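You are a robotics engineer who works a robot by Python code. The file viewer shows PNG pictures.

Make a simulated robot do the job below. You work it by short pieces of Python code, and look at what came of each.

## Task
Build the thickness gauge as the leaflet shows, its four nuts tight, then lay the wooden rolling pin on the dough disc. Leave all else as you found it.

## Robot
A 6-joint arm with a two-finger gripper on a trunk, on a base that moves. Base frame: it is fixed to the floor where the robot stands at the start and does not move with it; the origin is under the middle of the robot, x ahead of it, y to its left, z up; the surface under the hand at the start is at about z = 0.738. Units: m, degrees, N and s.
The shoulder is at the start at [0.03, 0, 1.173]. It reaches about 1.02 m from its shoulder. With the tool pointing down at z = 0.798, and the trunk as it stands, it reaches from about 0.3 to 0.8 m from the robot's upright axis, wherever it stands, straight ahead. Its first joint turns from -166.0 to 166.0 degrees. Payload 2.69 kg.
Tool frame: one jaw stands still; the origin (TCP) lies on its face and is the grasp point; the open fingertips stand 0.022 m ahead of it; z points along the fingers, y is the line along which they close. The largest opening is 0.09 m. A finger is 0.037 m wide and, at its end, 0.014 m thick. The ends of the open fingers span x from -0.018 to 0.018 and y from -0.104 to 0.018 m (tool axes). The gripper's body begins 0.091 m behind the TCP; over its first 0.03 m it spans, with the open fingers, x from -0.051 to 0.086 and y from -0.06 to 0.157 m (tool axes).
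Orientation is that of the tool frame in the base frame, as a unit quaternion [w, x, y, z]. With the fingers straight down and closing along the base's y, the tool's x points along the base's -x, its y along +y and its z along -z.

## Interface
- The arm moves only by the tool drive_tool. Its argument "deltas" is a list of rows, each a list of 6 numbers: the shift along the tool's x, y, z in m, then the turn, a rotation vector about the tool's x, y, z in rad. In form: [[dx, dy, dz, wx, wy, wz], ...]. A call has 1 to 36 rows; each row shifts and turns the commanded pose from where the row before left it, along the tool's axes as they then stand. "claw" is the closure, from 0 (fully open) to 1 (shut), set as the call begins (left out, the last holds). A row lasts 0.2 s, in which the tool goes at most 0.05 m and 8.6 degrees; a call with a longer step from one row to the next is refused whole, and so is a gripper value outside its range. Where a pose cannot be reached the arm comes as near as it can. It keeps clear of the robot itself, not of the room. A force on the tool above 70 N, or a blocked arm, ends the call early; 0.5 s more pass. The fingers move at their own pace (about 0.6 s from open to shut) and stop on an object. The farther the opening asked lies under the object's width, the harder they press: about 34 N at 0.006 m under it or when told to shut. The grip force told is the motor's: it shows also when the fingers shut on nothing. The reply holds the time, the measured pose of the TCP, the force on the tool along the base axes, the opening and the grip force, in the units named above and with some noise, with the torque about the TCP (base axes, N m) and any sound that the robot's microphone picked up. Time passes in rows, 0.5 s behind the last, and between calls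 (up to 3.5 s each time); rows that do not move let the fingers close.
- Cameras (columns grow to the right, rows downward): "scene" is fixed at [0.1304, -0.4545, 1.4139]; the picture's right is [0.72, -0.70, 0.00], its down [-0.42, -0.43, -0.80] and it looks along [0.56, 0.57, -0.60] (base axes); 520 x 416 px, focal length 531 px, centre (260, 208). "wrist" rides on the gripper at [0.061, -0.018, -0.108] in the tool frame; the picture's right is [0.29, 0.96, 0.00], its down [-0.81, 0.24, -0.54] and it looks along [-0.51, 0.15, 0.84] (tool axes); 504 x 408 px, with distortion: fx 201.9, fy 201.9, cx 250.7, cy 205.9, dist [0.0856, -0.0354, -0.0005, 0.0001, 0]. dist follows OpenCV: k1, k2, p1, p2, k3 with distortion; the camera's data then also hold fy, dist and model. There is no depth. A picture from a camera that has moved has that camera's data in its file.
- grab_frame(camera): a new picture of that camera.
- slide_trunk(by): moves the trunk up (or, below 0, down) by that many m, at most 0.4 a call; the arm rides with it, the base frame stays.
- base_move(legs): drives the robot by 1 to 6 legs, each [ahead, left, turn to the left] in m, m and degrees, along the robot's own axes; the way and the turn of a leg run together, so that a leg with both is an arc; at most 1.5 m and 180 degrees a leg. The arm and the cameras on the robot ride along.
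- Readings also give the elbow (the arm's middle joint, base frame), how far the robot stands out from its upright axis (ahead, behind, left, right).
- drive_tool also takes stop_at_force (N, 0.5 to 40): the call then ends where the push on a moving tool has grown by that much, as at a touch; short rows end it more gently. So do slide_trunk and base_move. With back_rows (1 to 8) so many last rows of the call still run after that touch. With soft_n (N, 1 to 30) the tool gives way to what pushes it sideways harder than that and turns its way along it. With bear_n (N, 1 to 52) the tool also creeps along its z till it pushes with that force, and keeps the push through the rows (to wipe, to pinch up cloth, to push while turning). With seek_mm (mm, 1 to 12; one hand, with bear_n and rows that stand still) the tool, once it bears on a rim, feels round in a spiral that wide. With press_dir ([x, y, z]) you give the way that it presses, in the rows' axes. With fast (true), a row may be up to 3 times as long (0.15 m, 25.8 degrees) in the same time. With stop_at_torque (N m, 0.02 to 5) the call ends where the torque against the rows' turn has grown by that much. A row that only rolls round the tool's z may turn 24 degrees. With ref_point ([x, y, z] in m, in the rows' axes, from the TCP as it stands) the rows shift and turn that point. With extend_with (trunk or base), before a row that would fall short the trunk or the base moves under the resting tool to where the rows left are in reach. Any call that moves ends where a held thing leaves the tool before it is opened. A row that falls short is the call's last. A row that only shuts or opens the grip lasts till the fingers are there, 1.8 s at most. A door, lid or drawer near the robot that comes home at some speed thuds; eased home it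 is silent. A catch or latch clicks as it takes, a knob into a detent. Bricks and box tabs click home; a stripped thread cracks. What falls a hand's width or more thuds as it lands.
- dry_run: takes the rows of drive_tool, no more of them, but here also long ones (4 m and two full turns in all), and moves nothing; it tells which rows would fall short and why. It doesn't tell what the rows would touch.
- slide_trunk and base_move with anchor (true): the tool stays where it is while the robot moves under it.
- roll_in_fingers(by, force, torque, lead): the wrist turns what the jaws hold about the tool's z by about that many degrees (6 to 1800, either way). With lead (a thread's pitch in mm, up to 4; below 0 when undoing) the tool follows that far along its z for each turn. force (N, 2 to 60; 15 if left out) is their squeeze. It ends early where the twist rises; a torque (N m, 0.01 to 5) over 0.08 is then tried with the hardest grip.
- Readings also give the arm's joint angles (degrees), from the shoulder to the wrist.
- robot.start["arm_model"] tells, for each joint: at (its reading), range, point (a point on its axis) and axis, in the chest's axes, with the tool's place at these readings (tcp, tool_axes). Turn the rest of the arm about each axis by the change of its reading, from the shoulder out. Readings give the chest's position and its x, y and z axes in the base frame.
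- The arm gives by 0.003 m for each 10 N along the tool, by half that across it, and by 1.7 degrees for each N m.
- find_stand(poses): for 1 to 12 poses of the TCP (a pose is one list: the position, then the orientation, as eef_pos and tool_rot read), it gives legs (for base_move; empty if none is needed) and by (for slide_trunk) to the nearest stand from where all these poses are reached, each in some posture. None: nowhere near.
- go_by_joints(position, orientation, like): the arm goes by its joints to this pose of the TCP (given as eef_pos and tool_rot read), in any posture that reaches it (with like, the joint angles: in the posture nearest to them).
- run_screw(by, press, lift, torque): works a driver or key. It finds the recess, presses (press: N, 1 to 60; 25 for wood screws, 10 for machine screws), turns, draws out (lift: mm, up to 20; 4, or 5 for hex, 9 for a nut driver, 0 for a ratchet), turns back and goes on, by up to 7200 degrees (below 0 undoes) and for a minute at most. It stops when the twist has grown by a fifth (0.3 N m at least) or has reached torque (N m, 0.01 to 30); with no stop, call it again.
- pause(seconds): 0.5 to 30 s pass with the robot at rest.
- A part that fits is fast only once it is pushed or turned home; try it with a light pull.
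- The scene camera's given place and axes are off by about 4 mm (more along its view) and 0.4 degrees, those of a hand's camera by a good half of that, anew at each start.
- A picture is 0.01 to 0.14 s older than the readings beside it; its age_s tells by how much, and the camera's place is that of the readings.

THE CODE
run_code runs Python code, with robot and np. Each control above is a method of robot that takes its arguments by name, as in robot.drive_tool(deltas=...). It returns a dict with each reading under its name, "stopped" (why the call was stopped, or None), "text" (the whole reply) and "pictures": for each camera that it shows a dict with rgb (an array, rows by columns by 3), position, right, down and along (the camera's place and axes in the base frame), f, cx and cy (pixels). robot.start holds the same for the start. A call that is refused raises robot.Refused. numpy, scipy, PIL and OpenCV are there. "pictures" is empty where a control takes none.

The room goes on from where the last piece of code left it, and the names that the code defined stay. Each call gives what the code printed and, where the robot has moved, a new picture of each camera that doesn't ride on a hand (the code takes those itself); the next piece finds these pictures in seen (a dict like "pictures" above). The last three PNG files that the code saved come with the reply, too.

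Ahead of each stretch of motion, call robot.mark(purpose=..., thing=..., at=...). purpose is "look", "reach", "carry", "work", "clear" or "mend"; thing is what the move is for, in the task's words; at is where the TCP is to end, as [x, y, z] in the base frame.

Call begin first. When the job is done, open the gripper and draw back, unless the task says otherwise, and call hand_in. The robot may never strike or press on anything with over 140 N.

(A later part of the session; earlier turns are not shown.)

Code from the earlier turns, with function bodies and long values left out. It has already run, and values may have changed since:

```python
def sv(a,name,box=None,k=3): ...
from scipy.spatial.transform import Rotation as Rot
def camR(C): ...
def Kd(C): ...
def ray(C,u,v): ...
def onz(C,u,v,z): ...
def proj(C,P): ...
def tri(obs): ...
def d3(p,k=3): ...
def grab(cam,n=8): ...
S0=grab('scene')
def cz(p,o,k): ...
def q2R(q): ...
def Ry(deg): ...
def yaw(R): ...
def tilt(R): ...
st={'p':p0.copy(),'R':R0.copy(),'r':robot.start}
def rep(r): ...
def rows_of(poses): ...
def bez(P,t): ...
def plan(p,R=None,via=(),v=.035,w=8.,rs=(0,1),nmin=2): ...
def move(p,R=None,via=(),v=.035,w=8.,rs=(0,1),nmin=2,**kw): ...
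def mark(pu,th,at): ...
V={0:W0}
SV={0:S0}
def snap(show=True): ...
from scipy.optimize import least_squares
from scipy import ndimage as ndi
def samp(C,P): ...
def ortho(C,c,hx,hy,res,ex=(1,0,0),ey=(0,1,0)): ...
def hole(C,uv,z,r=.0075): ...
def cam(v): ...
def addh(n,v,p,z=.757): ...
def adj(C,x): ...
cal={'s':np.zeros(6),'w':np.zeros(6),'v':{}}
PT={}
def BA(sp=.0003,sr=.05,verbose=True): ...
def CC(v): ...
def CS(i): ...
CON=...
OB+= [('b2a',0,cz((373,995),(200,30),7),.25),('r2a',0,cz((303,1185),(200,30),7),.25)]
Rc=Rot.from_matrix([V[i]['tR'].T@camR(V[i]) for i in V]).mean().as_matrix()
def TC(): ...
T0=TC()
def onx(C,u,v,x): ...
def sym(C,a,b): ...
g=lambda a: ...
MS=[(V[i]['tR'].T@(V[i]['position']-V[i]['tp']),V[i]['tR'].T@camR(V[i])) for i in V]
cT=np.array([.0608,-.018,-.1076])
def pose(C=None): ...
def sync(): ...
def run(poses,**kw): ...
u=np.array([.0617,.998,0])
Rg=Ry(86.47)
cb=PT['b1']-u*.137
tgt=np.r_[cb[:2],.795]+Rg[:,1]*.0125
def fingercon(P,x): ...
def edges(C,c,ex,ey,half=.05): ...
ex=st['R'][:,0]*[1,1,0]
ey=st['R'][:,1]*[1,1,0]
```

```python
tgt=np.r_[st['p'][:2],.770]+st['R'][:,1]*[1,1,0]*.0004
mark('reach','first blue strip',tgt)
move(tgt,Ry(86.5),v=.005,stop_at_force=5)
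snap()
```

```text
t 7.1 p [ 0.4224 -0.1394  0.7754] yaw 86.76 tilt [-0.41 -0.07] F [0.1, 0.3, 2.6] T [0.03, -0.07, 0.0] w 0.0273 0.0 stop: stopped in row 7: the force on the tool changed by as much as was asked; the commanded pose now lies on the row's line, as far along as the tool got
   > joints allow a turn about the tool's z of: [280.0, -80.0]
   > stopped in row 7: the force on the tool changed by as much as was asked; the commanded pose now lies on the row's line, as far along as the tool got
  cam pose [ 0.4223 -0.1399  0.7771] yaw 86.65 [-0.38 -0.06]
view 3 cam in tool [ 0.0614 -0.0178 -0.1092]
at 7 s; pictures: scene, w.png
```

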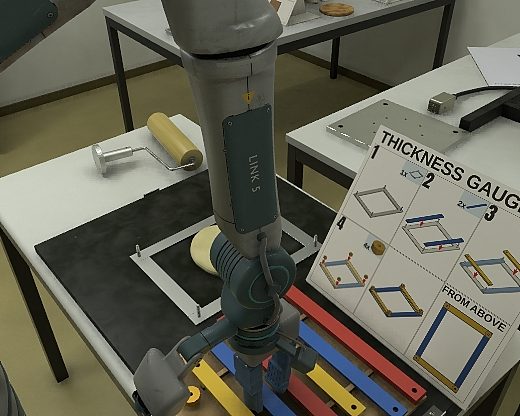

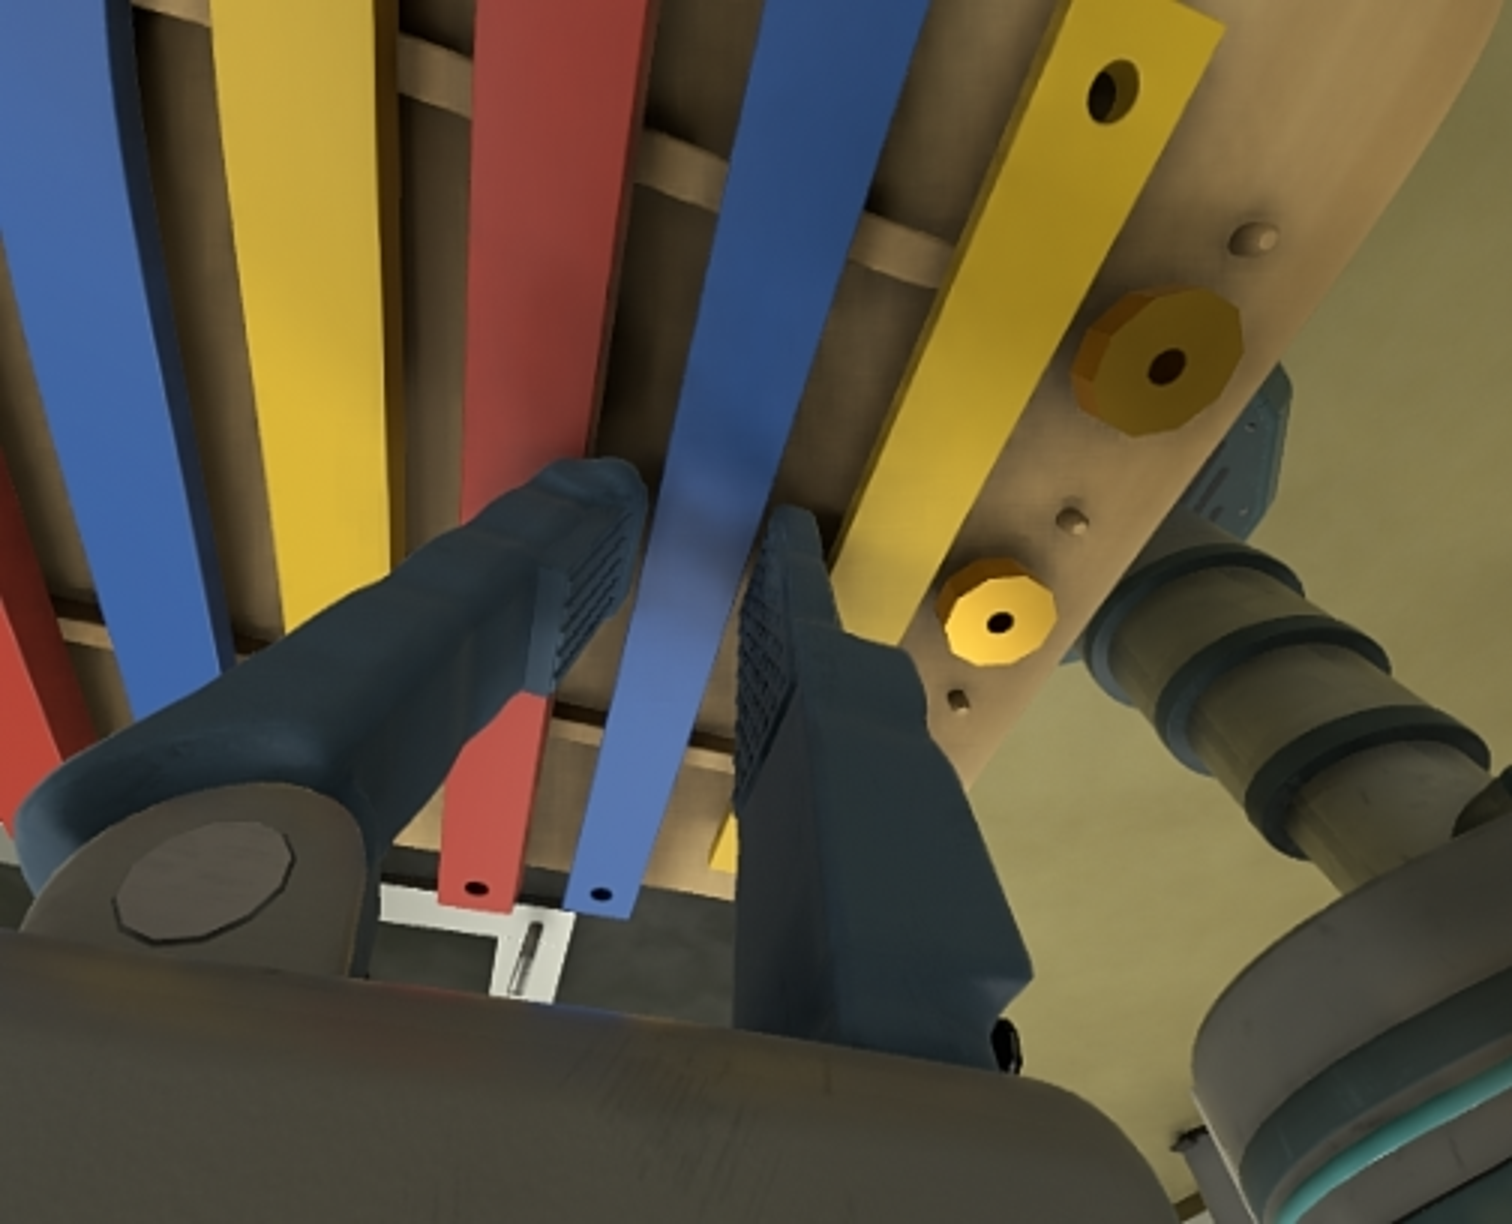

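```python
for i in range(3):
    rep(robot.pause(seconds=.5));sync()
addh('r1',3,(477,888),.7625);addh('b1',3,(601,893));addh('n4',3,(1167,367));addh('n3',3,(999,622))
OB=[o for o in OB if not(o[0] in('b1','r1') and o[1]==3)]
for n,v,p in [('iNR',3,(498,937)),('y1c',3,(1226,23))]: OB.append((n,v,d3(p),.4))
BA(verbose=False);print(cal['v'])
for n in ('b1','r1'): print(n,PT[n],proj(CC(3),PT[n]))
ex=st['R'][:,0]*[1,1,0];ey=st['R'][:,1]*[1,1,0]
for n in ('b1','r1'):
  for s_ in (.09,.04,-.1): print(n,s_,[e for e in edges(CC(3),np.r_[st['p'][:2],PT[n][2]]+ex*s_,ex,ey) if e[1]>2.5])
```

```text
t 7.6 p [ 0.4224 -0.1394  0.7754] yaw 86.76 tilt [-0.41 -0.07] F [-0.6, 0.2, 1.1] T [0.03, -0.06, -0.01] w 0.0273 0.1 stop: None
   > mean force: [-0.21, -0.29, 1.64]
  cam pose [ 0.4223 -0.1399  0.7772] yaw 86.65 [-0.38 -0.03]
t 8.1 p [ 0.4224 -0.1394  0.7754] yaw 86.76 tilt [-0.41 -0.07] F [1.0, -0.1, 1.4] T [0.02, -0.07, -0.03] w 0.0273 0.1 stop: None
   > mean force: [-0.38, -0.17, 1.33]
  cam pose [ 0.4223 -0.1399  0.7772] yaw 86.65 [-0.38 -0.02]
t 8.6 p [ 0.4224 -0.1394  0.7754] yaw 86.76 tilt [-0.41 -0.07] F [-0.1, -0.2, 1.0] T [-0.01, -0.07, 0.0] w 0.0273 0.4 stop: None
   > mean force: [0.09, 0.12, 1.18]
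  cam pose [ 0.4223 -0.1399  0.7772] yaw 86.65 [-0.38 -0.02]
r1 3 [158.45 295.78] 7.5
b1 3 [199.99 297.69] 7.5
n4 3 [388.54 121.93] 6.7
n3 3 [333.   207.16] 6.5
cost 43.06472212428155 75
s [2.0947 0.0642 4.7859] [-0.1227 -0.4237  0.0641]
w [-0.5056 -1.4977 -4.8642] [-0.063  -0.1859  0.2182] +- [0.626  1.1195 2.094 ] [0.1343 0.1412 0.1957]
{0: array([ 0.    , -0.    , -0.    ,  0.    , -0.0002,  0.0001]), 1: array([ 0.0001,  0.0001,  0.0001, -0.0004,  0.0002,  0.0001]), 2: array([ 0.0006, -0.0011, -0.0007,  0.0013,  0.0003,  0.0002]), 3: array([-0.0016,  0.0005,  0.0004, -0.0007, -0.0004, -0.0002])}
b1 [ 0.4459 -0.0037  0.7592] [[200.2537 297.7161]]
r1 [ 0.4854 -0.0064  0.7641] [[158.352  295.8159]]
b1 0.09 [(40.9, 10.5), (26.7, 3.1), (17.0, 10.0), (14.9, 3.8), (-3.4, 6.3), (-27.1, 5.1), (-44.8, 6.7)]
b1 0.04 [(40.6, 9.4), (16.8, 12.1), (14.6, 3.7), (-3.5, 5.9), (-27.0, 7.0), (-41.8, 6.4), (-43.9, 6.3)]
b1 -0.1 [(22.3, 13.7), (16.1, 10.4), (14.0, 7.5), (-4.3, 4.3), (-27.1, 6.3), (-44.2, 5.7)]
r1 0.09 [(38.5, 10.5), (30.1, 3.9), (27.8, 3.2), (24.1, 5.4), (15.6, 10.8), (13.6, 3.9), (-4.1, 6.5), (-27.1, 4.9), (-44.1, 6.8)]
r1 0.04 [(38.2, 9.7), (15.3, 12.6), (13.3, 4.0), (-4.2, 6.1), (-26.8, 7.1), (-41.0, 6.1), (-43.0, 6.4)]
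r1 -0.1 [(22.2, 15.5), (14.7, 11.2), (13.0, 6.8), (-4.9, 4.0), (-26.9, 7.2), (-43.2, 6.7)]
at 9 s; pictures: scene
```

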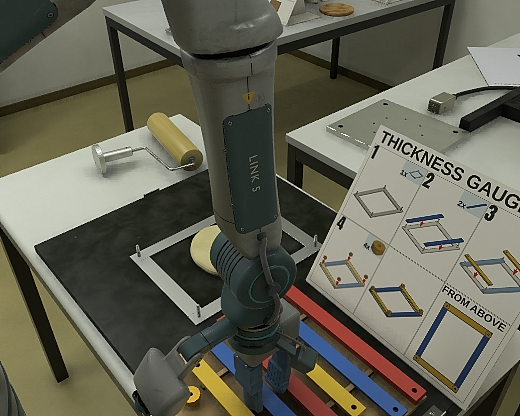

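```python
addh('r1',3,(477,888),.7625);addh('b1',3,(601,893))
for n,v,p in [('b1c1',3,(629,919)),('r1c1',3,(511,913)),('r1c2',3,(438,903)),('peg4',1,(1109,230)),('peg4',2,(1208,236)),('peg4',3,(1267,237)),('peg3',1,(999,435)),('peg3',2,(1047,496)),('peg3',3,(1079,523)),('peg2',1,(922,583)),('peg2',2,(944,668)),('peg2',3,(963,706))]: OB.append((n,v,d3(p),.5))
BA(sp=.0008,sr=.25,verbose=False)
def cpose(i):
    C=adj(V[i],cal['v'][i]);return pose(C)
for i in V:
    p,R=cpose(i);p2,R2=pose(V[i]);print(i,p,round(yaw(R),2),tilt(R).round(2),'|',p2,round(yaw(R2),2),tilt(R2).round(2),V[i]['tp'])
print(PT['b1'],PT['r1'],PT['cNR'])
for i in (2,3):
  p,R=cpose(i);ex=R[:,0]*[1,1,0];ey=R[:,1]*[1,1,0]
  for n in ('b1','r1'):
    for s_ in (.04,): print(i,n,s_,[e for e in edges(CC(i),np.r_[p[:2],PT[n][2]]+ex*s_,ex,ey) if e[1]>2.5])
sv(g(V[3]['rgb']),'b.png',(140,110,300,250),8)
sv(g(SV[3]['rgb']),'a.png',(220,340,320,416),12)
```

```text
r1 3 [158.45 295.78] 7.5
b1 3 [199.99 297.69] 7.5
cost 28.24900246592522 94
s [1.6018 0.2688 4.8385] [-0.1376 -0.3985  0.1137]
w [-0.4748 -1.6132 -4.547 ] [-0.0317 -0.1756  0.182 ] +- [0.7294 1.1531 2.3821] [0.1701 0.1817 0.2145]
0 [ 0.5303 -0.0241  0.8952] -0.11 [-0.14  0.11] | [ 0.5305 -0.0242  0.8953] -0.0 [-0.13  0.11] [ 0.5297 -0.0245  0.8956]
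1 [ 0.4285 -0.1373  0.8503] 86.53 [ 0.29 -0.07] | [ 0.4288 -0.1374  0.85  ] 86.6 [ 0.24 -0.23] [ 0.4285 -0.1369  0.8502]
2 [ 0.4228 -0.1389  0.7952] 86.54 [ 0.18 -0.3 ] | [ 0.4234 -0.1374  0.7952] 86.57 [ 0.35 -0.14] [ 0.4223 -0.1385  0.7947]
3 [ 0.4236 -0.1387  0.7769] 86.66 [-0.27 -0.03] | [ 0.4223 -0.1399  0.7771] 86.65 [-0.38 -0.06] [ 0.4224 -0.1394  0.7754]
[ 0.4457 -0.0034  0.7586] [ 0.4851 -0.0061  0.7636] [0.4549 0.0364 0.7419]
2 b1 0.04 [(39.0, 9.1), (15.2, 12.0), (13.4, 2.6), (-2.6, 5.7), (-26.0, 6.4), (-41.1, 5.5), (-42.9, 5.9)]
2 r1 0.04 [(37.0, 9.4), (14.1, 12.0), (12.2, 3.2), (-3.1, 5.8), (-25.7, 6.3), (-40.4, 5.2), (-42.1, 6.2)]
3 b1 0.04 [(42.0, 9.5), (18.1, 12.4), (16.0, 3.9), (-2.2, 5.9), (-25.6, 6.9), (-40.4, 5.9), (-42.5, 6.3)]
3 r1 0.04 [(39.6, 10.1), (16.7, 12.5), (14.6, 4.1), (-2.8, 6.2), (-25.4, 6.7), (-39.7, 6.0), (-41.6, 6.8)]
at 9 s; pictures: b.png, a.png
```

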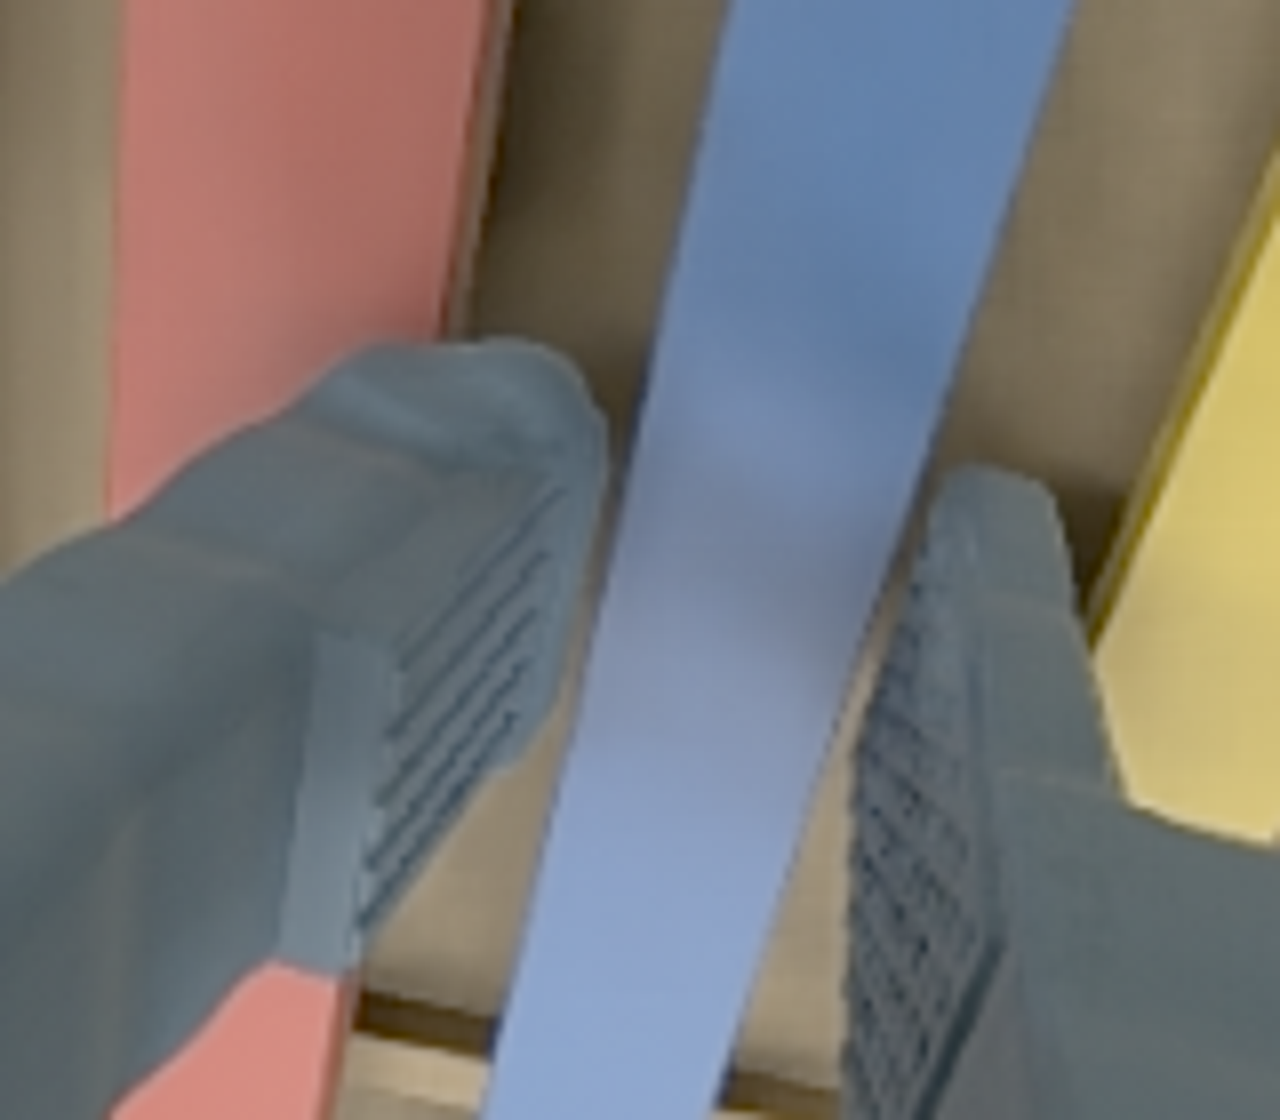

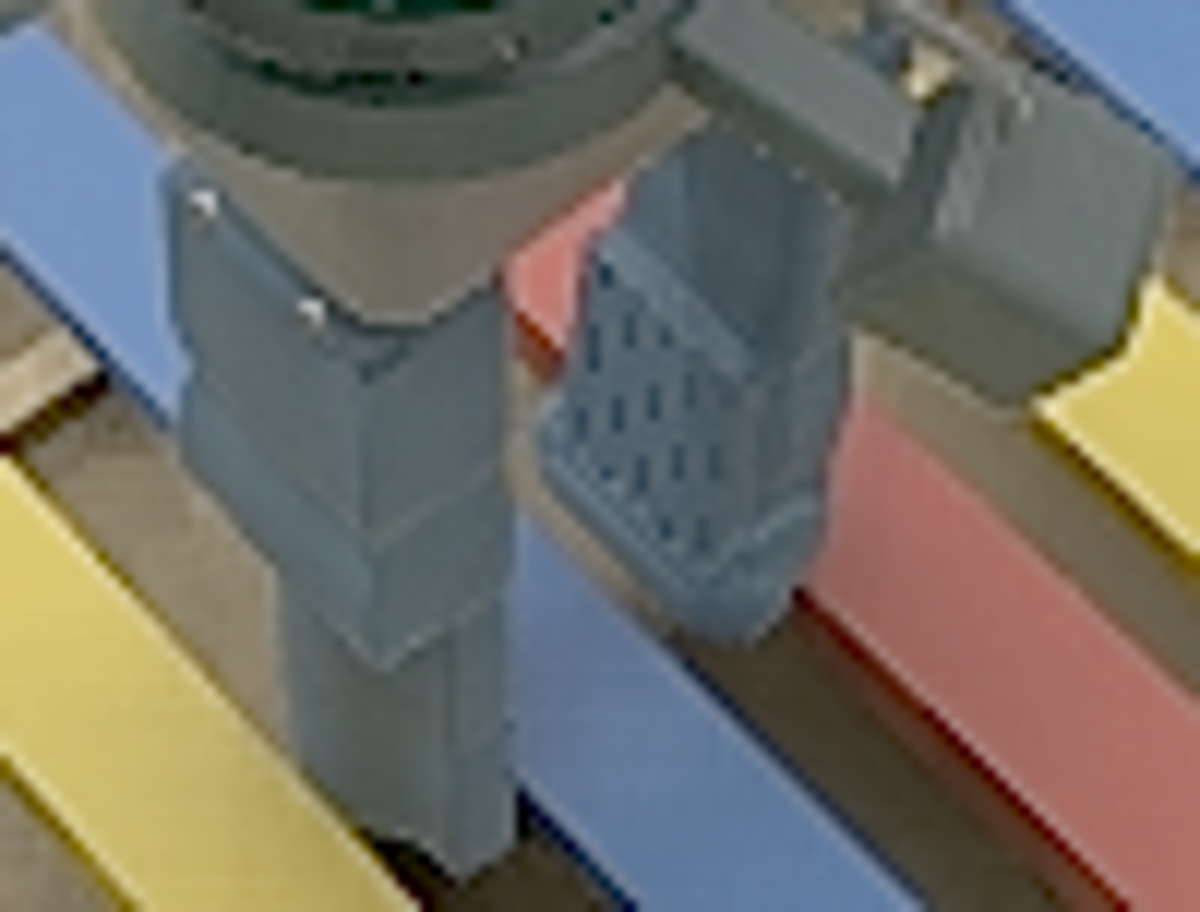

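```python
OB=[o for o in OB if not(o[0]=='y1c' and o[1]==3)]
BA(sp=.0008,sr=.25,verbose=False)
for i in V:
    p,R=cpose(i);print(i,p,round(yaw(R),2),tilt(R).round(2))
print(PT['b1'],PT['r1'],PT['cNR'])
ERR=[]
def meas():
    C=robot.grab_frame(camera='wrist')['pictures']['wrist'];r=st['r'];R=q2R(r['tool_rot'])
    MS.append((R.T@(C['position']-r['eef_pos']),R.T@camR(C)))
    p,R=pose(C);p=(p+np.array(r['eef_pos']))/2
    e=np.r_[(p-st['p'])*1e3,np.degrees(Rot.from_matrix(R@st['R'].T).as_rotvec())];ERR.append(e)
    print('  cmd',st['p'],'meas-cmd',e.round(2));return p,R
def run(poses,**kw):
    a=[(st['p'],st['R'])]+list(poses)
    r=robot.drive_tool(deltas=rows_of(poses),**kw);rep(r);st['p'],st['R']=np.array(poses[-1][0]),poses[-1][1]
    p,R=meas()
    if r['stopped']:
        import re
        m=re.search(r'row (\d+)',r['stopped']);k=int(m.group(1)) if m else len(poses)
        A,B=a[k-1][0],a[k][0];d=B-A
        if np.linalg.norm(d)>1e-6: d/=np.linalg.norm(d);st['p']=A+d*((p-A)@d)
        st['R']=a[k][1];ERR.pop();print('  cmd now',st['p'])
    return r
st['p']=np.r_[cpose(3)[0][:2],.7762];st['R']=Ry(86.55)
tgt=np.r_[st['p'][:2],.7693]-st['R'][:,1]*.0012
mark('reach','first blue strip',tgt)
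h=st['p']-st['R'][:,1]*.0012
run([(h,st['R']),(h,st['R'])]+[(h+(tgt-h)*s,st['R']) for s in (.2,.5,.8,1)],claw=1-.0303/.09,stop_at_force=10)
snap()
```

```text
cost 15.933368310927463 92
s [1.7323 0.2125 4.5313] [-0.1401 -0.4128  0.101 ]
w [-0.3982 -1.5943 -4.4261] [-0.0165 -0.1926  0.1856] +- [0.7284 1.1498 2.3597] [0.1697 0.1826 0.2146]
0 [ 0.5303 -0.024   0.8952] -0.08 [-0.12  0.11]
1 [ 0.4286 -0.1374  0.8502] 86.61 [ 0.3  -0.14]
2 [ 0.423  -0.1389  0.7952] 86.58 [ 0.2  -0.13]
3 [ 0.4232 -0.1387  0.777 ] 86.49 [-0.32 -0.16]
[ 0.4457 -0.0033  0.7584] [ 0.4852 -0.006   0.7633] [0.4549 0.0366 0.7416]
t 10.4 p [ 0.4237 -0.1394  0.777 ] yaw 86.67 tilt [-0.42 -0.39] F [-0.8, -0.1, 3.0] T [0.01, -0.1, -0.05] w 0.0299 0.1 stop: stopped in row 6: the force on the tool changed by as much as was asked; the commanded pose now lies on the row's line, as far along as the tool got
   > joints allow a turn about the tool's z of: [280.0, -80.0]
   > stopped in row 6: the force on the tool changed by as much as was asked; the commanded pose now lies on the row's line, as far along as the tool got
  cmd [ 0.4244 -0.1388  0.7693] meas-cmd [-0.64 -0.5   7.9  -0.45 -0.49  0.07]
  cmd now [ 0.4244 -0.1388  0.7772]
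view 4 cam in tool [ 0.0606 -0.0178 -0.1081]
at 10 s; pictures: scene, w.png
```

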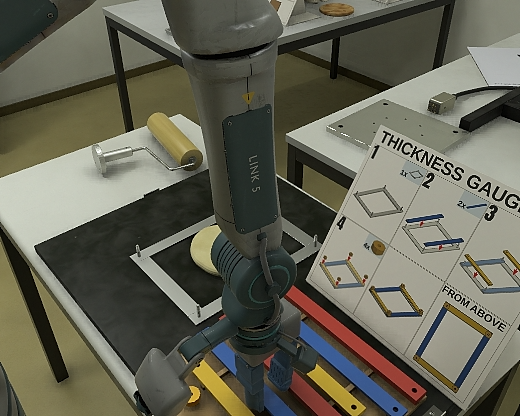

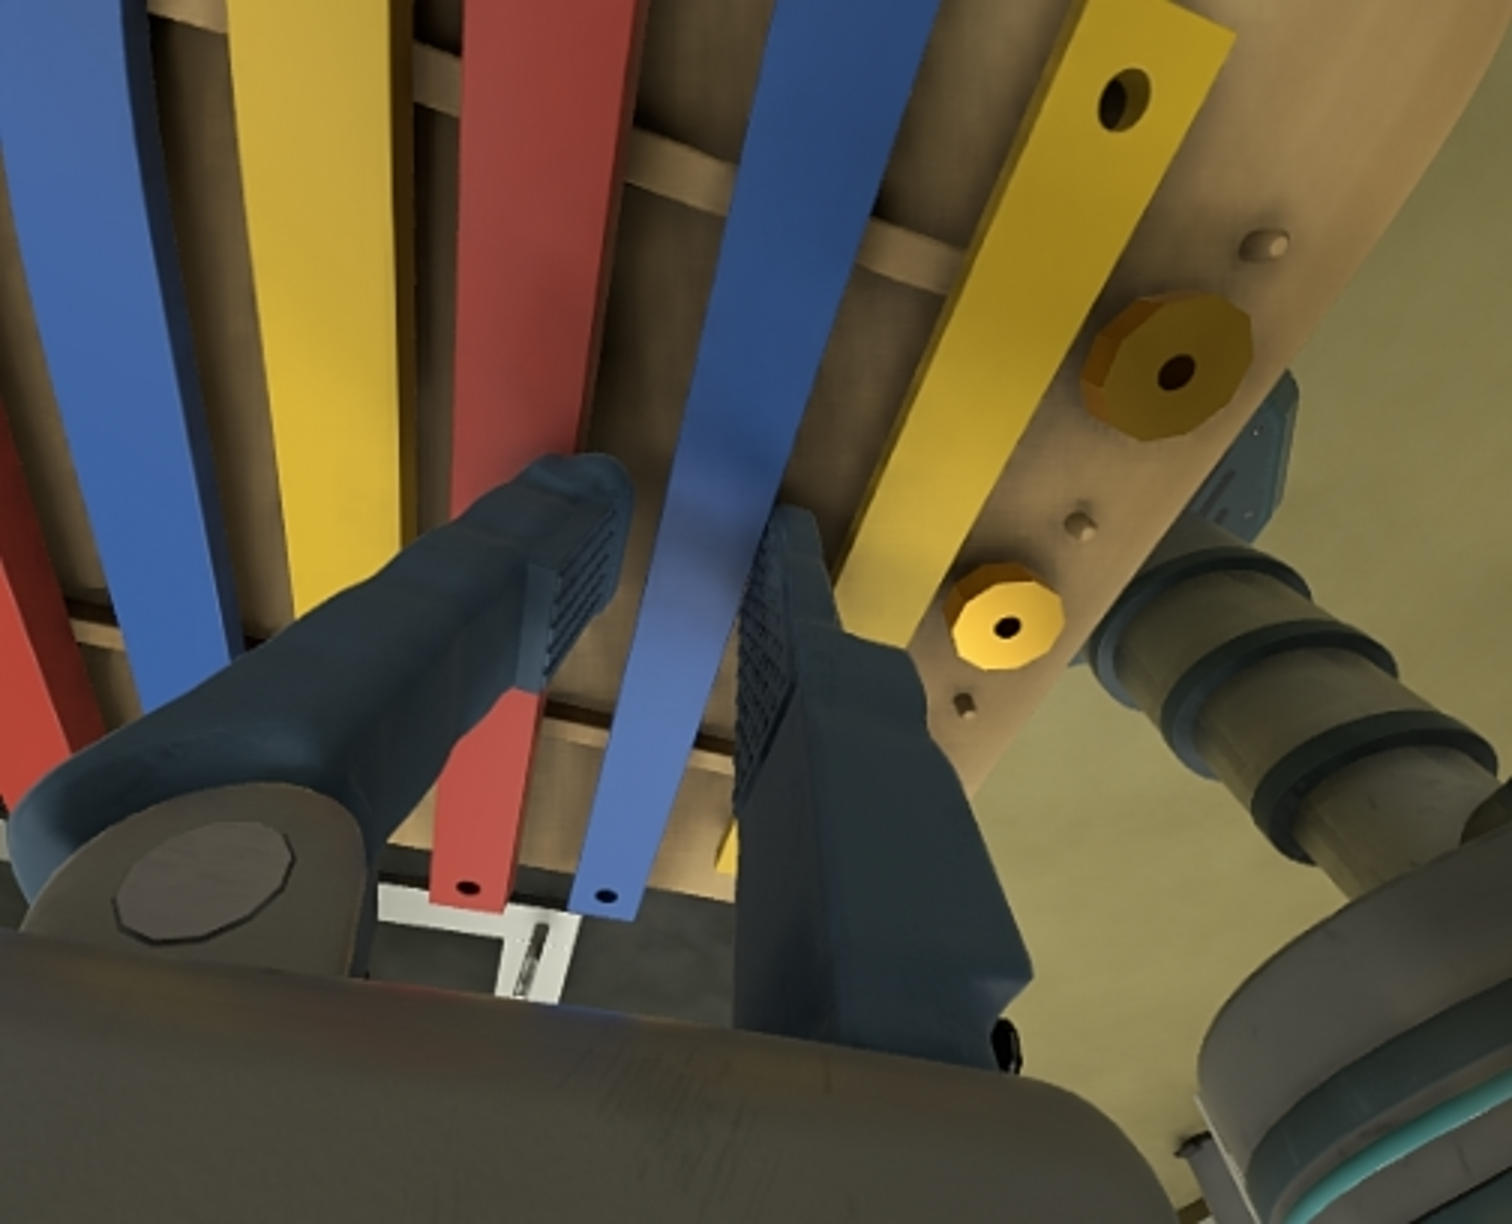

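```python
mark('mend','first blue strip',tgt)
h=st['p']+[0,0,.0015]
run([(h,st['R'])])
mark('reach','first blue strip',tgt)
run([(h,st['R']),(h,st['R'])]+[(h+(tgt-h)*s,st['R']) for s in (.2,.5,.8,1)],claw=1-.026/.09,stop_at_force=6)
snap()
```

```text
t 10.8 p [ 0.4238 -0.1388  0.7778] yaw 86.68 tilt [-0.41 -0.07] F [0.2, 1.1, -0.1] T [-0.02, 0.02, 0.02] w 0.0299 0.1 stop: None
   > joints allow a turn about the tool's z of: [280.0, -80.0]
  cmd [ 0.4244 -0.1388  0.7787] meas-cmd [-0.64  0.72 -1.08 -0.39 -0.17  0.08]
t 12.5 p [ 0.4249 -0.1395  0.7772] yaw 86.68 tilt [-0.33 -0.15] F [0.1, -0.7, 1.9] T [0.02, -0.1, -0.05] w 0.0261 0.6 stop: stopped in row 5: the force on the tool changed by as much as was asked; the commanded pose now lies on the row's line, as far along as the tool got
   > joints allow a turn about the tool's z of: [280.0, -80.0]
   > stopped in row 5: the force on the tool changed by as much as was asked; the commanded pose now lies on the row's line, as far along as the tool got
  cmd [ 0.4244 -0.1388  0.7693] meas-cmd [ 0.6  -0.53  7.38 -0.33 -0.36  0.05]
  cmd now [ 0.4244 -0.1388  0.7767]
view 5 cam in tool [ 0.0605 -0.0176 -0.1066]
at 13 s; pictures: scene, w.png
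```

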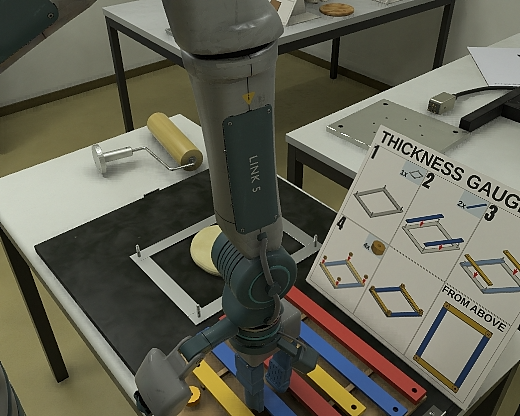

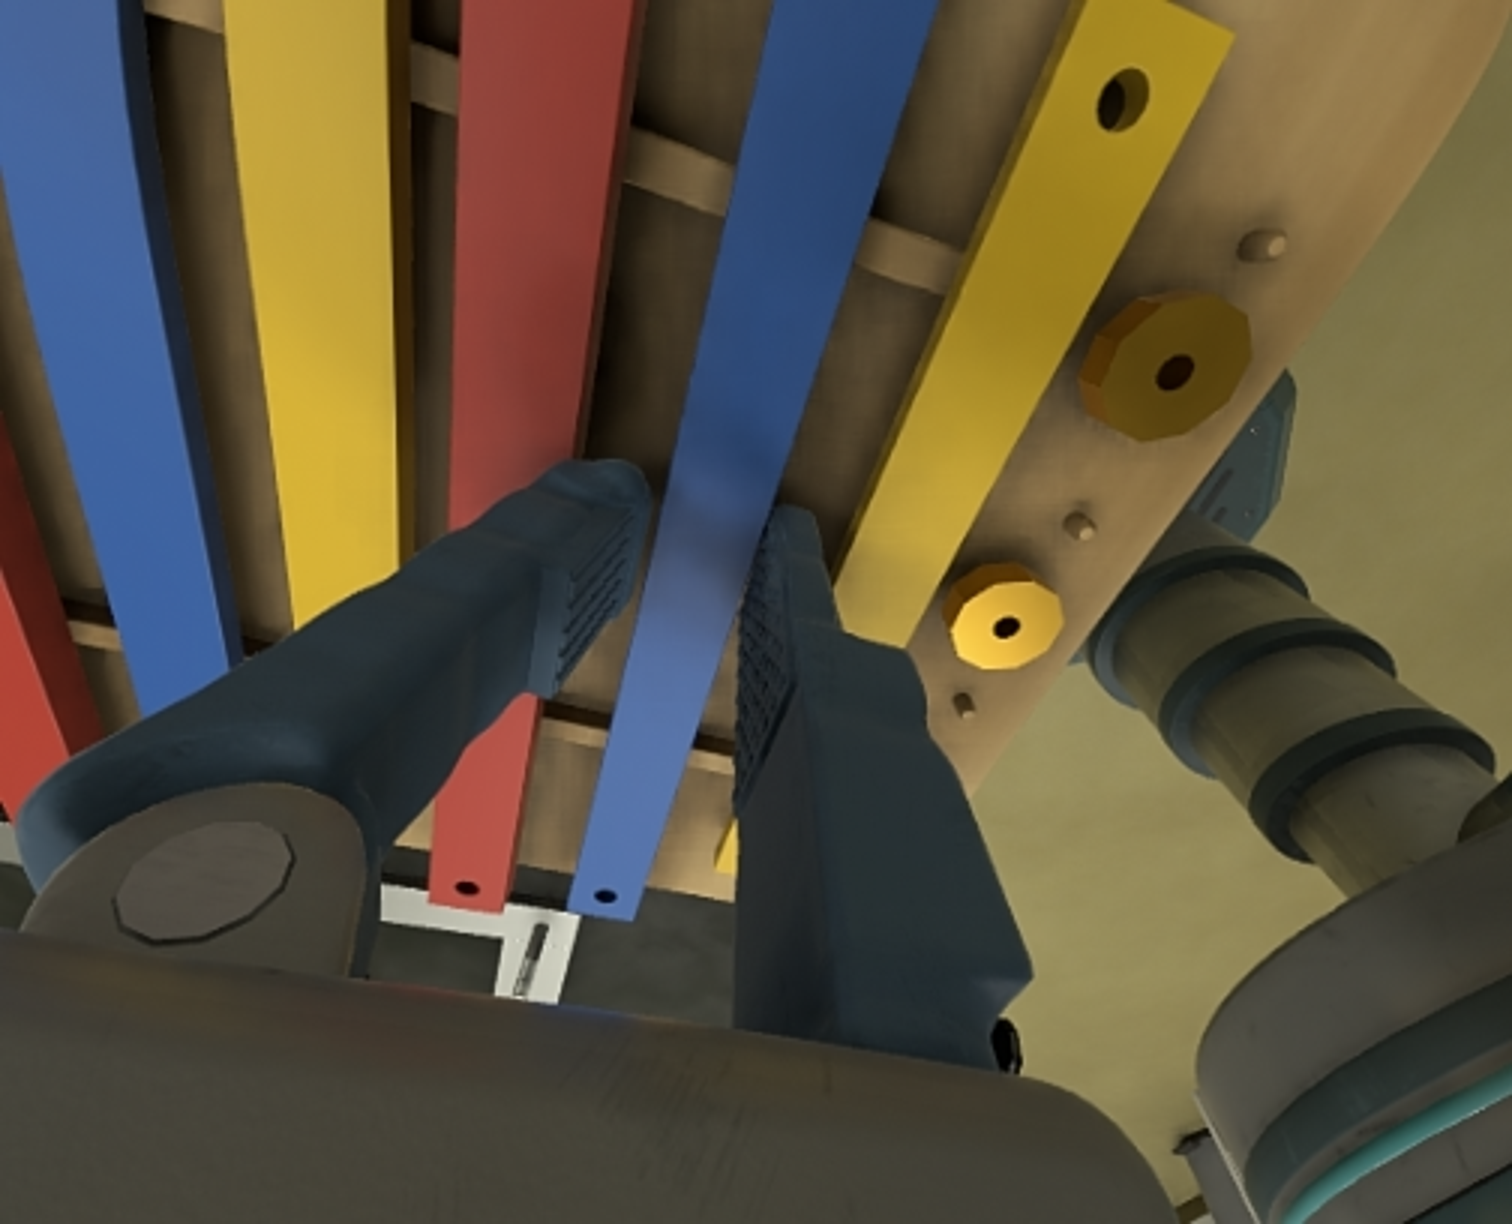

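```python
ey=st['R'][:,1];b=st['p'].copy();Z=np.array([0,0,1.])
pts=[b+Z*.001+ey*.0005,b+Z*.001+ey*.003,b+Z*.0005+ey*.0045,b-Z*.0012+ey*.0048,b-Z*.003+ey*.0045,b-Z*.005+ey*.0035,b-Z*.0068+ey*.003]
mark('reach','first blue strip',pts[-1])
run([(p,st['R']) for p in pts],stop_at_force=7)
snap()
```

```text
t 14.5 p [ 0.4189 -0.1395  0.7758] yaw 86.68 tilt [-0.33 -0.15] F [0.4, -0.7, 1.9] T [0.01, -0.07, 0.01] w 0.0261 0.2 stop: stopped in row 7: the force on the tool changed by as much as was asked; the commanded pose now lies on the row's line, as far along as the tool got
   > joints allow a turn about the tool's z of: [280.0, -80.0]
   > stopped in row 7: the force on the tool changed by as much as was asked; the commanded pose now lies on the row's line, as far along as the tool got
  cmd [ 0.4214 -0.1386  0.7699] meas-cmd [-1.48 -0.84  5.62 -0.4  -0.32  0.13]
  cmd now [ 0.4198 -0.1385  0.7755]
view 6 cam in tool [ 0.0605 -0.0196 -0.1071]
at 14 s; pictures: scene, w.png
```

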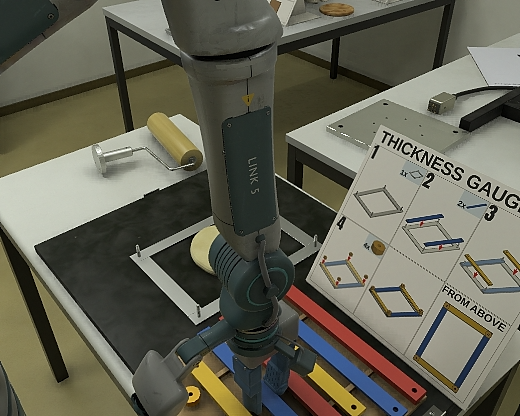

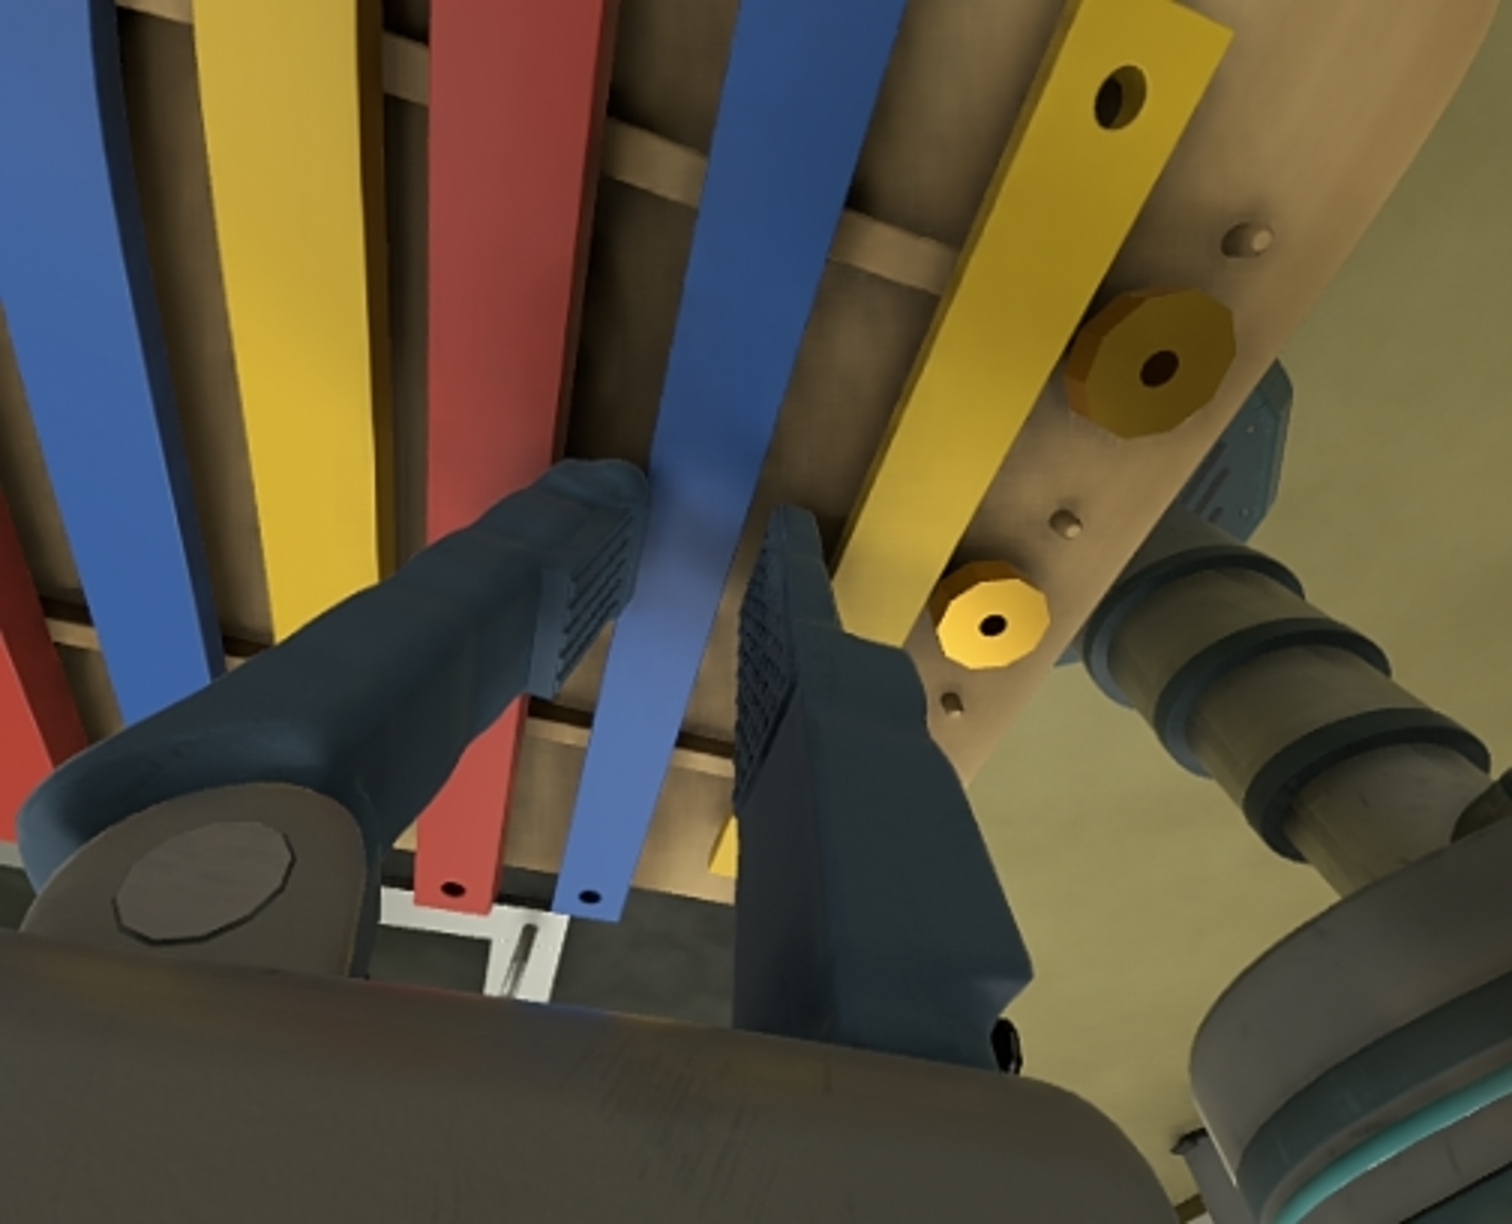

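```python
def ft(n=4):
    F=[];T=[]
    for i in range(n):
        r=robot.pause(seconds=.5);F.append(r['mean force']);T.append(r['torque'])
    st['r']=r;return np.mean(F,0),np.mean(T,0)
F,T=ft(6);print(F,T,-T[1]/F[2])
for v,a,b_,c_,d_,e_ in [(4,(1176,372),(1008,628),(1277,242),(1088,528),(505,938)),(5,(1175,372),(1007,628),(1276,242),(1087,528),(504,938)),(6,(1159,368),(993,626),(1259,237),(1073,525),(493,939))]:
    addh('n4',v,a);addh('n3',v,b_)
    for n,p in (('peg4',c_),('peg3',d_),('iNR',e_)): OB.append((n,v,d3(p),.5))
addh('b1',4,(606,896));addh('b1',5,(605,896))
BA(sp=.0007,sr=.1,verbose=False)
for i in V:
    p,R=cpose(i);print(i,p,round(yaw(R),2),tilt(R).round(2))
print(PT['b1'],PT['r1'],PT['cNR'],onz(CC(6),*hole(V[6],d3((590,897)),.758)[0],PT['b1'][2]))
for i in (5,6):
  p,R=cpose(i);ex=R[:,0]*[1,1,0];ey=R[:,1]*[1,1,0]
  for n in ('b1','r1'):
    print(i,n,[e for e in edges(CC(i),np.r_[p[:2],PT[n][2]]+ex*.04,ex,ey,.06) if e[1]>2.5])
# board and rail heights
for z in (.741,.743,.745):
    print(z,[round(onz(CC(0),*cz(p,(200,30),7),z)@u,4) for p in [(778,155),(455,940)]],round(onz(CC(6),*d3((725,903)),z)@u,4))
sv(g(V[6]['rgb']),'b.png',(140,110,300,250),8)
sv(g(SV[6]['rgb']),'a.png',(220,340,320,416),12)
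```

```text
[ 0.3217 -0.18    2.0833] [-0.0067 -0.0683 -0.0017] 0.0328
n4 4 [391.7  123.83] 6.7
n3 4 [335.45 208.75] 6.5
n4 5 [391.18 123.86] 6.6
n3 5 [335.07 208.74] 6.5
n4 6 [385.96 122.5 ] 6.6
n3 6 [330.58 208.07] 6.5
b1 4 [201.64 298.31] 7.6
b1 5 [201.42 298.35] 7.5
cost 23.618078784537445 126
s [1.9363 0.1096 3.8204] [-0.1392 -0.4352  0.0837]
w [-0.348  -1.6533 -4.7755] [-0.0432 -0.2082  0.221 ] +- [0.6701 1.1429 2.23  ] [0.1461 0.1518 0.2018]
0 [ 0.5303 -0.024   0.8951] -0.01 [-0.13  0.12]
1 [ 0.4283 -0.1374  0.8501] 86.66 [ 0.26 -0.2 ]
2 [ 0.4228 -0.139   0.795 ] 86.61 [ 0.25 -0.1 ]
3 [ 0.4231 -0.1388  0.7769] 86.59 [-0.36 -0.09]
4 [ 0.4247 -0.1392  0.7767] 86.61 [-0.44 -0.56]
5 [ 0.4245 -0.1393  0.7765] 86.6 [-0.32 -0.35]
6 [ 0.4209 -0.1392  0.7759] 86.64 [-0.38 -0.31]
[ 0.4456 -0.0033  0.7584] [ 0.485  -0.006   0.7633] [0.4548 0.0366 0.7416] [ 0.447  -0.0029  0.7584]
5 b1 [(43.8, 8.9), (20.0, 11.6), (17.8, 3.9), (-0.9, 5.8), (-24.2, 5.4), (-42.6, 5.0), (-44.8, 7.7)]
5 r1 [(41.5, 9.0), (18.5, 12.6), (16.4, 3.6), (-1.6, 6.0), (-24.0, 5.5), (-41.7, 5.4), (-43.8, 7.3)]
6 b1 [(42.9, 9.4), (19.0, 10.9), (16.8, 4.5), (-5.7, 5.0), (-29.3, 6.4), (-46.4, 4.1), (-49.0, 8.4)]
6 r1 [(40.6, 9.8), (17.6, 11.9), (15.5, 3.7), (-6.2, 5.1), (-28.9, 6.6), (-45.3, 4.3), (-47.8, 8.6)]
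0.741 [np.float64(0.0366), np.float64(0.0374)] 0.041
0.743 [np.float64(0.0362), np.float64(0.037)] 0.038
0.745 [np.float64(0.0358), np.float64(0.0366)] 0.035
at 18 s; pictures: scene, b.png, a.png
```

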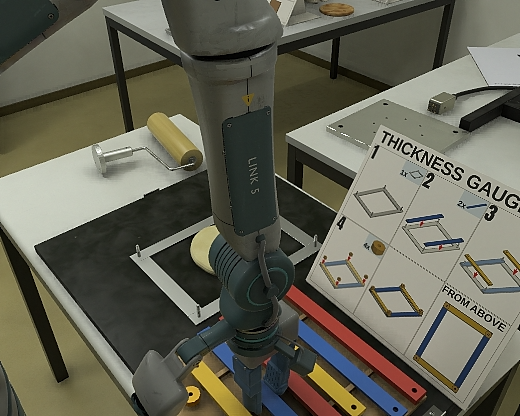

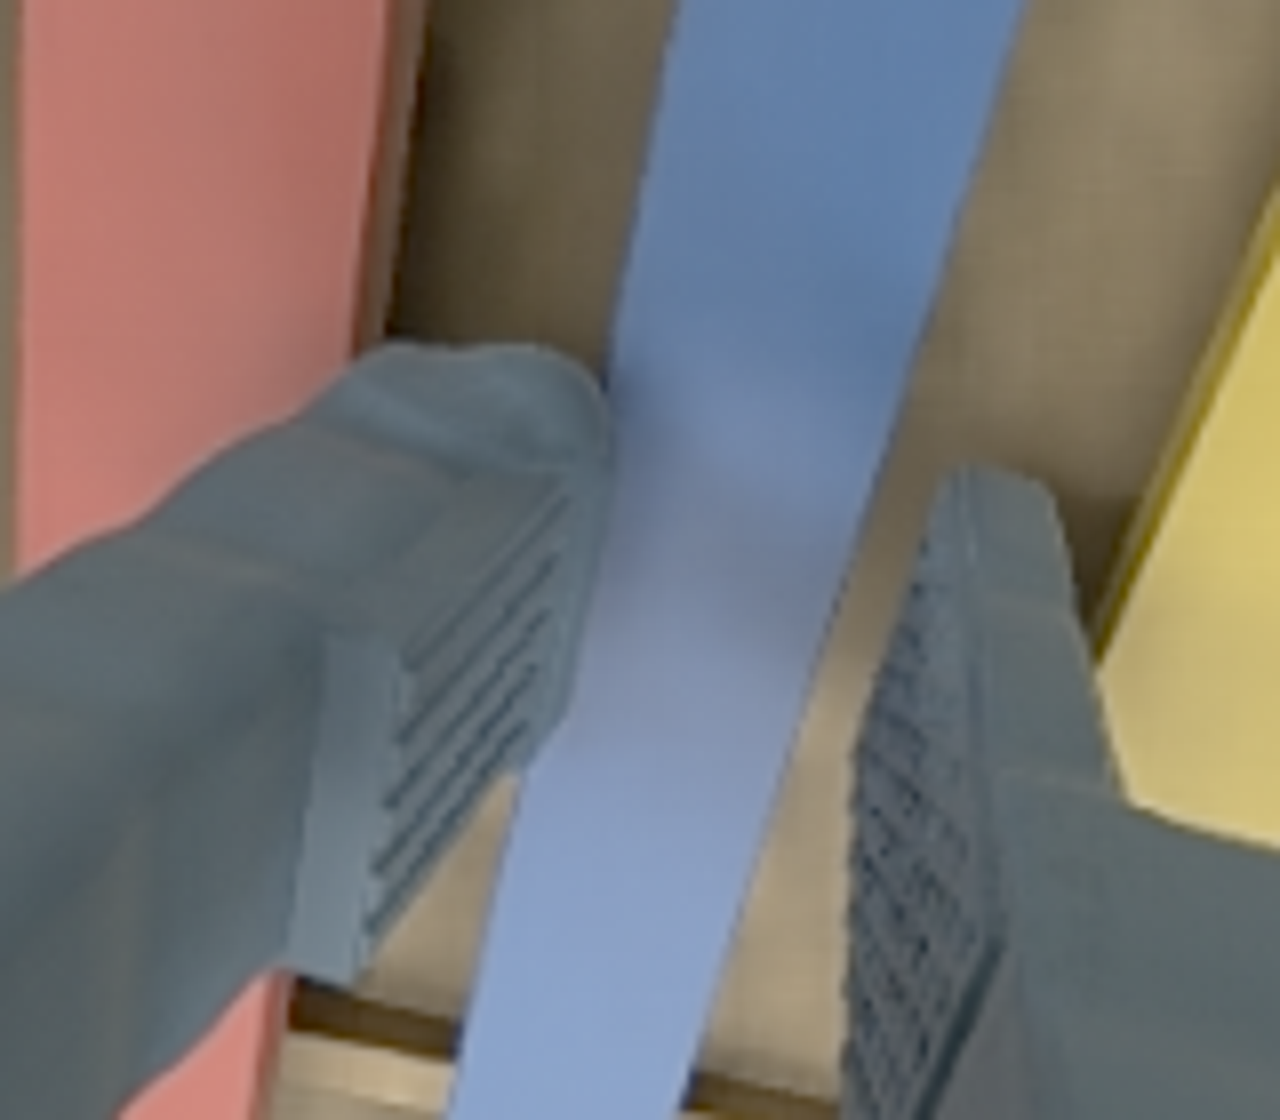

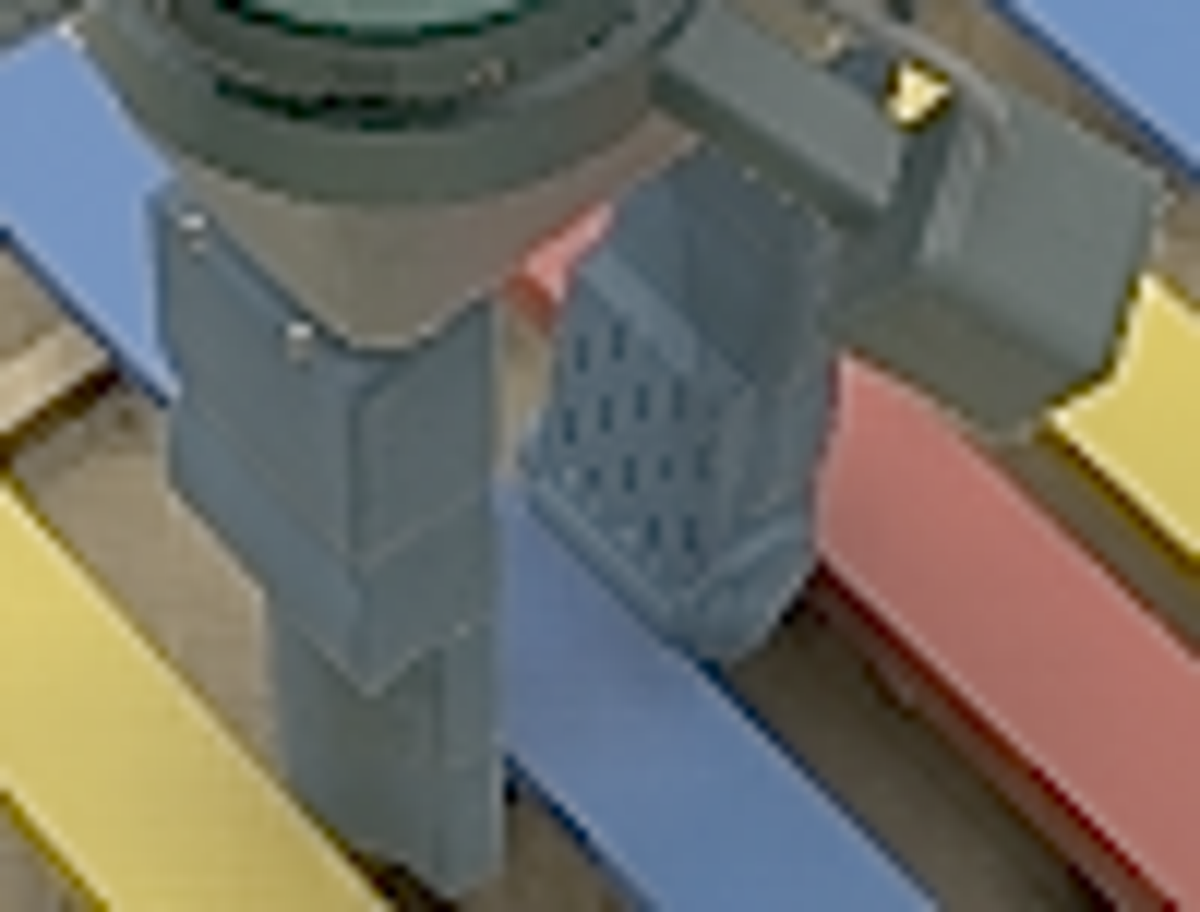

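```python
b=st['p'].copy();R_=st['R'];cl=lambda w:1-w/.09
mark('mend','first blue strip',b)
run([(b,R_)],claw=cl(.0205))
run([(b+Z*.0018,R_)])
i=snap(False);p,R=st['p'],st['R']
print([e for e in edges(CC(i),np.r_[pose(V[i])[0][:2],.7584]+ex*.04,ex,ey,.06) if e[1]>2.5])
sv(V[i]['rgb'],'w.png',(100,0,400,330),3)
```

```text
t 18.1 p [ 0.4188 -0.1394  0.7756] yaw 86.68 tilt [-0.48  0.18] F [0.2, 0.0, 0.2] T [0.0, 0.0, 0.02] w 0.02 0.1 stop: None
   > mean force: [0.1, -0.46, 1.36]
   > joints allow a turn about the tool's z of: [280.0, -80.0]
  cmd [ 0.4198 -0.1385  0.7755] meas-cmd [-0.04 -1.34  0.09 -0.48  0.04  0.05]
t 18.7 p [ 0.4182 -0.1389  0.776 ] yaw 86.68 tilt [-0.4   0.25] F [0.1, -0.3, -0.9] T [0.03, 0.01, -0.03] w 0.02 0.1 stop: None
   > joints allow a turn about the tool's z of: [280.0, -80.0]
  cmd [ 0.4198 -0.1385  0.7773] meas-cmd [-1.   -0.17 -1.05 -0.45  0.06  0.05]
view 7 cam in tool [ 0.0603 -0.0187 -0.1081]
[(42.0, 9.8), (18.1, 12.5), (15.9, 3.8), (-2.4, 6.1), (-25.8, 5.4), (-47.0, 4.8), (-49.6, 8.6)]
at 19 s; pictures: scene, w.png
```

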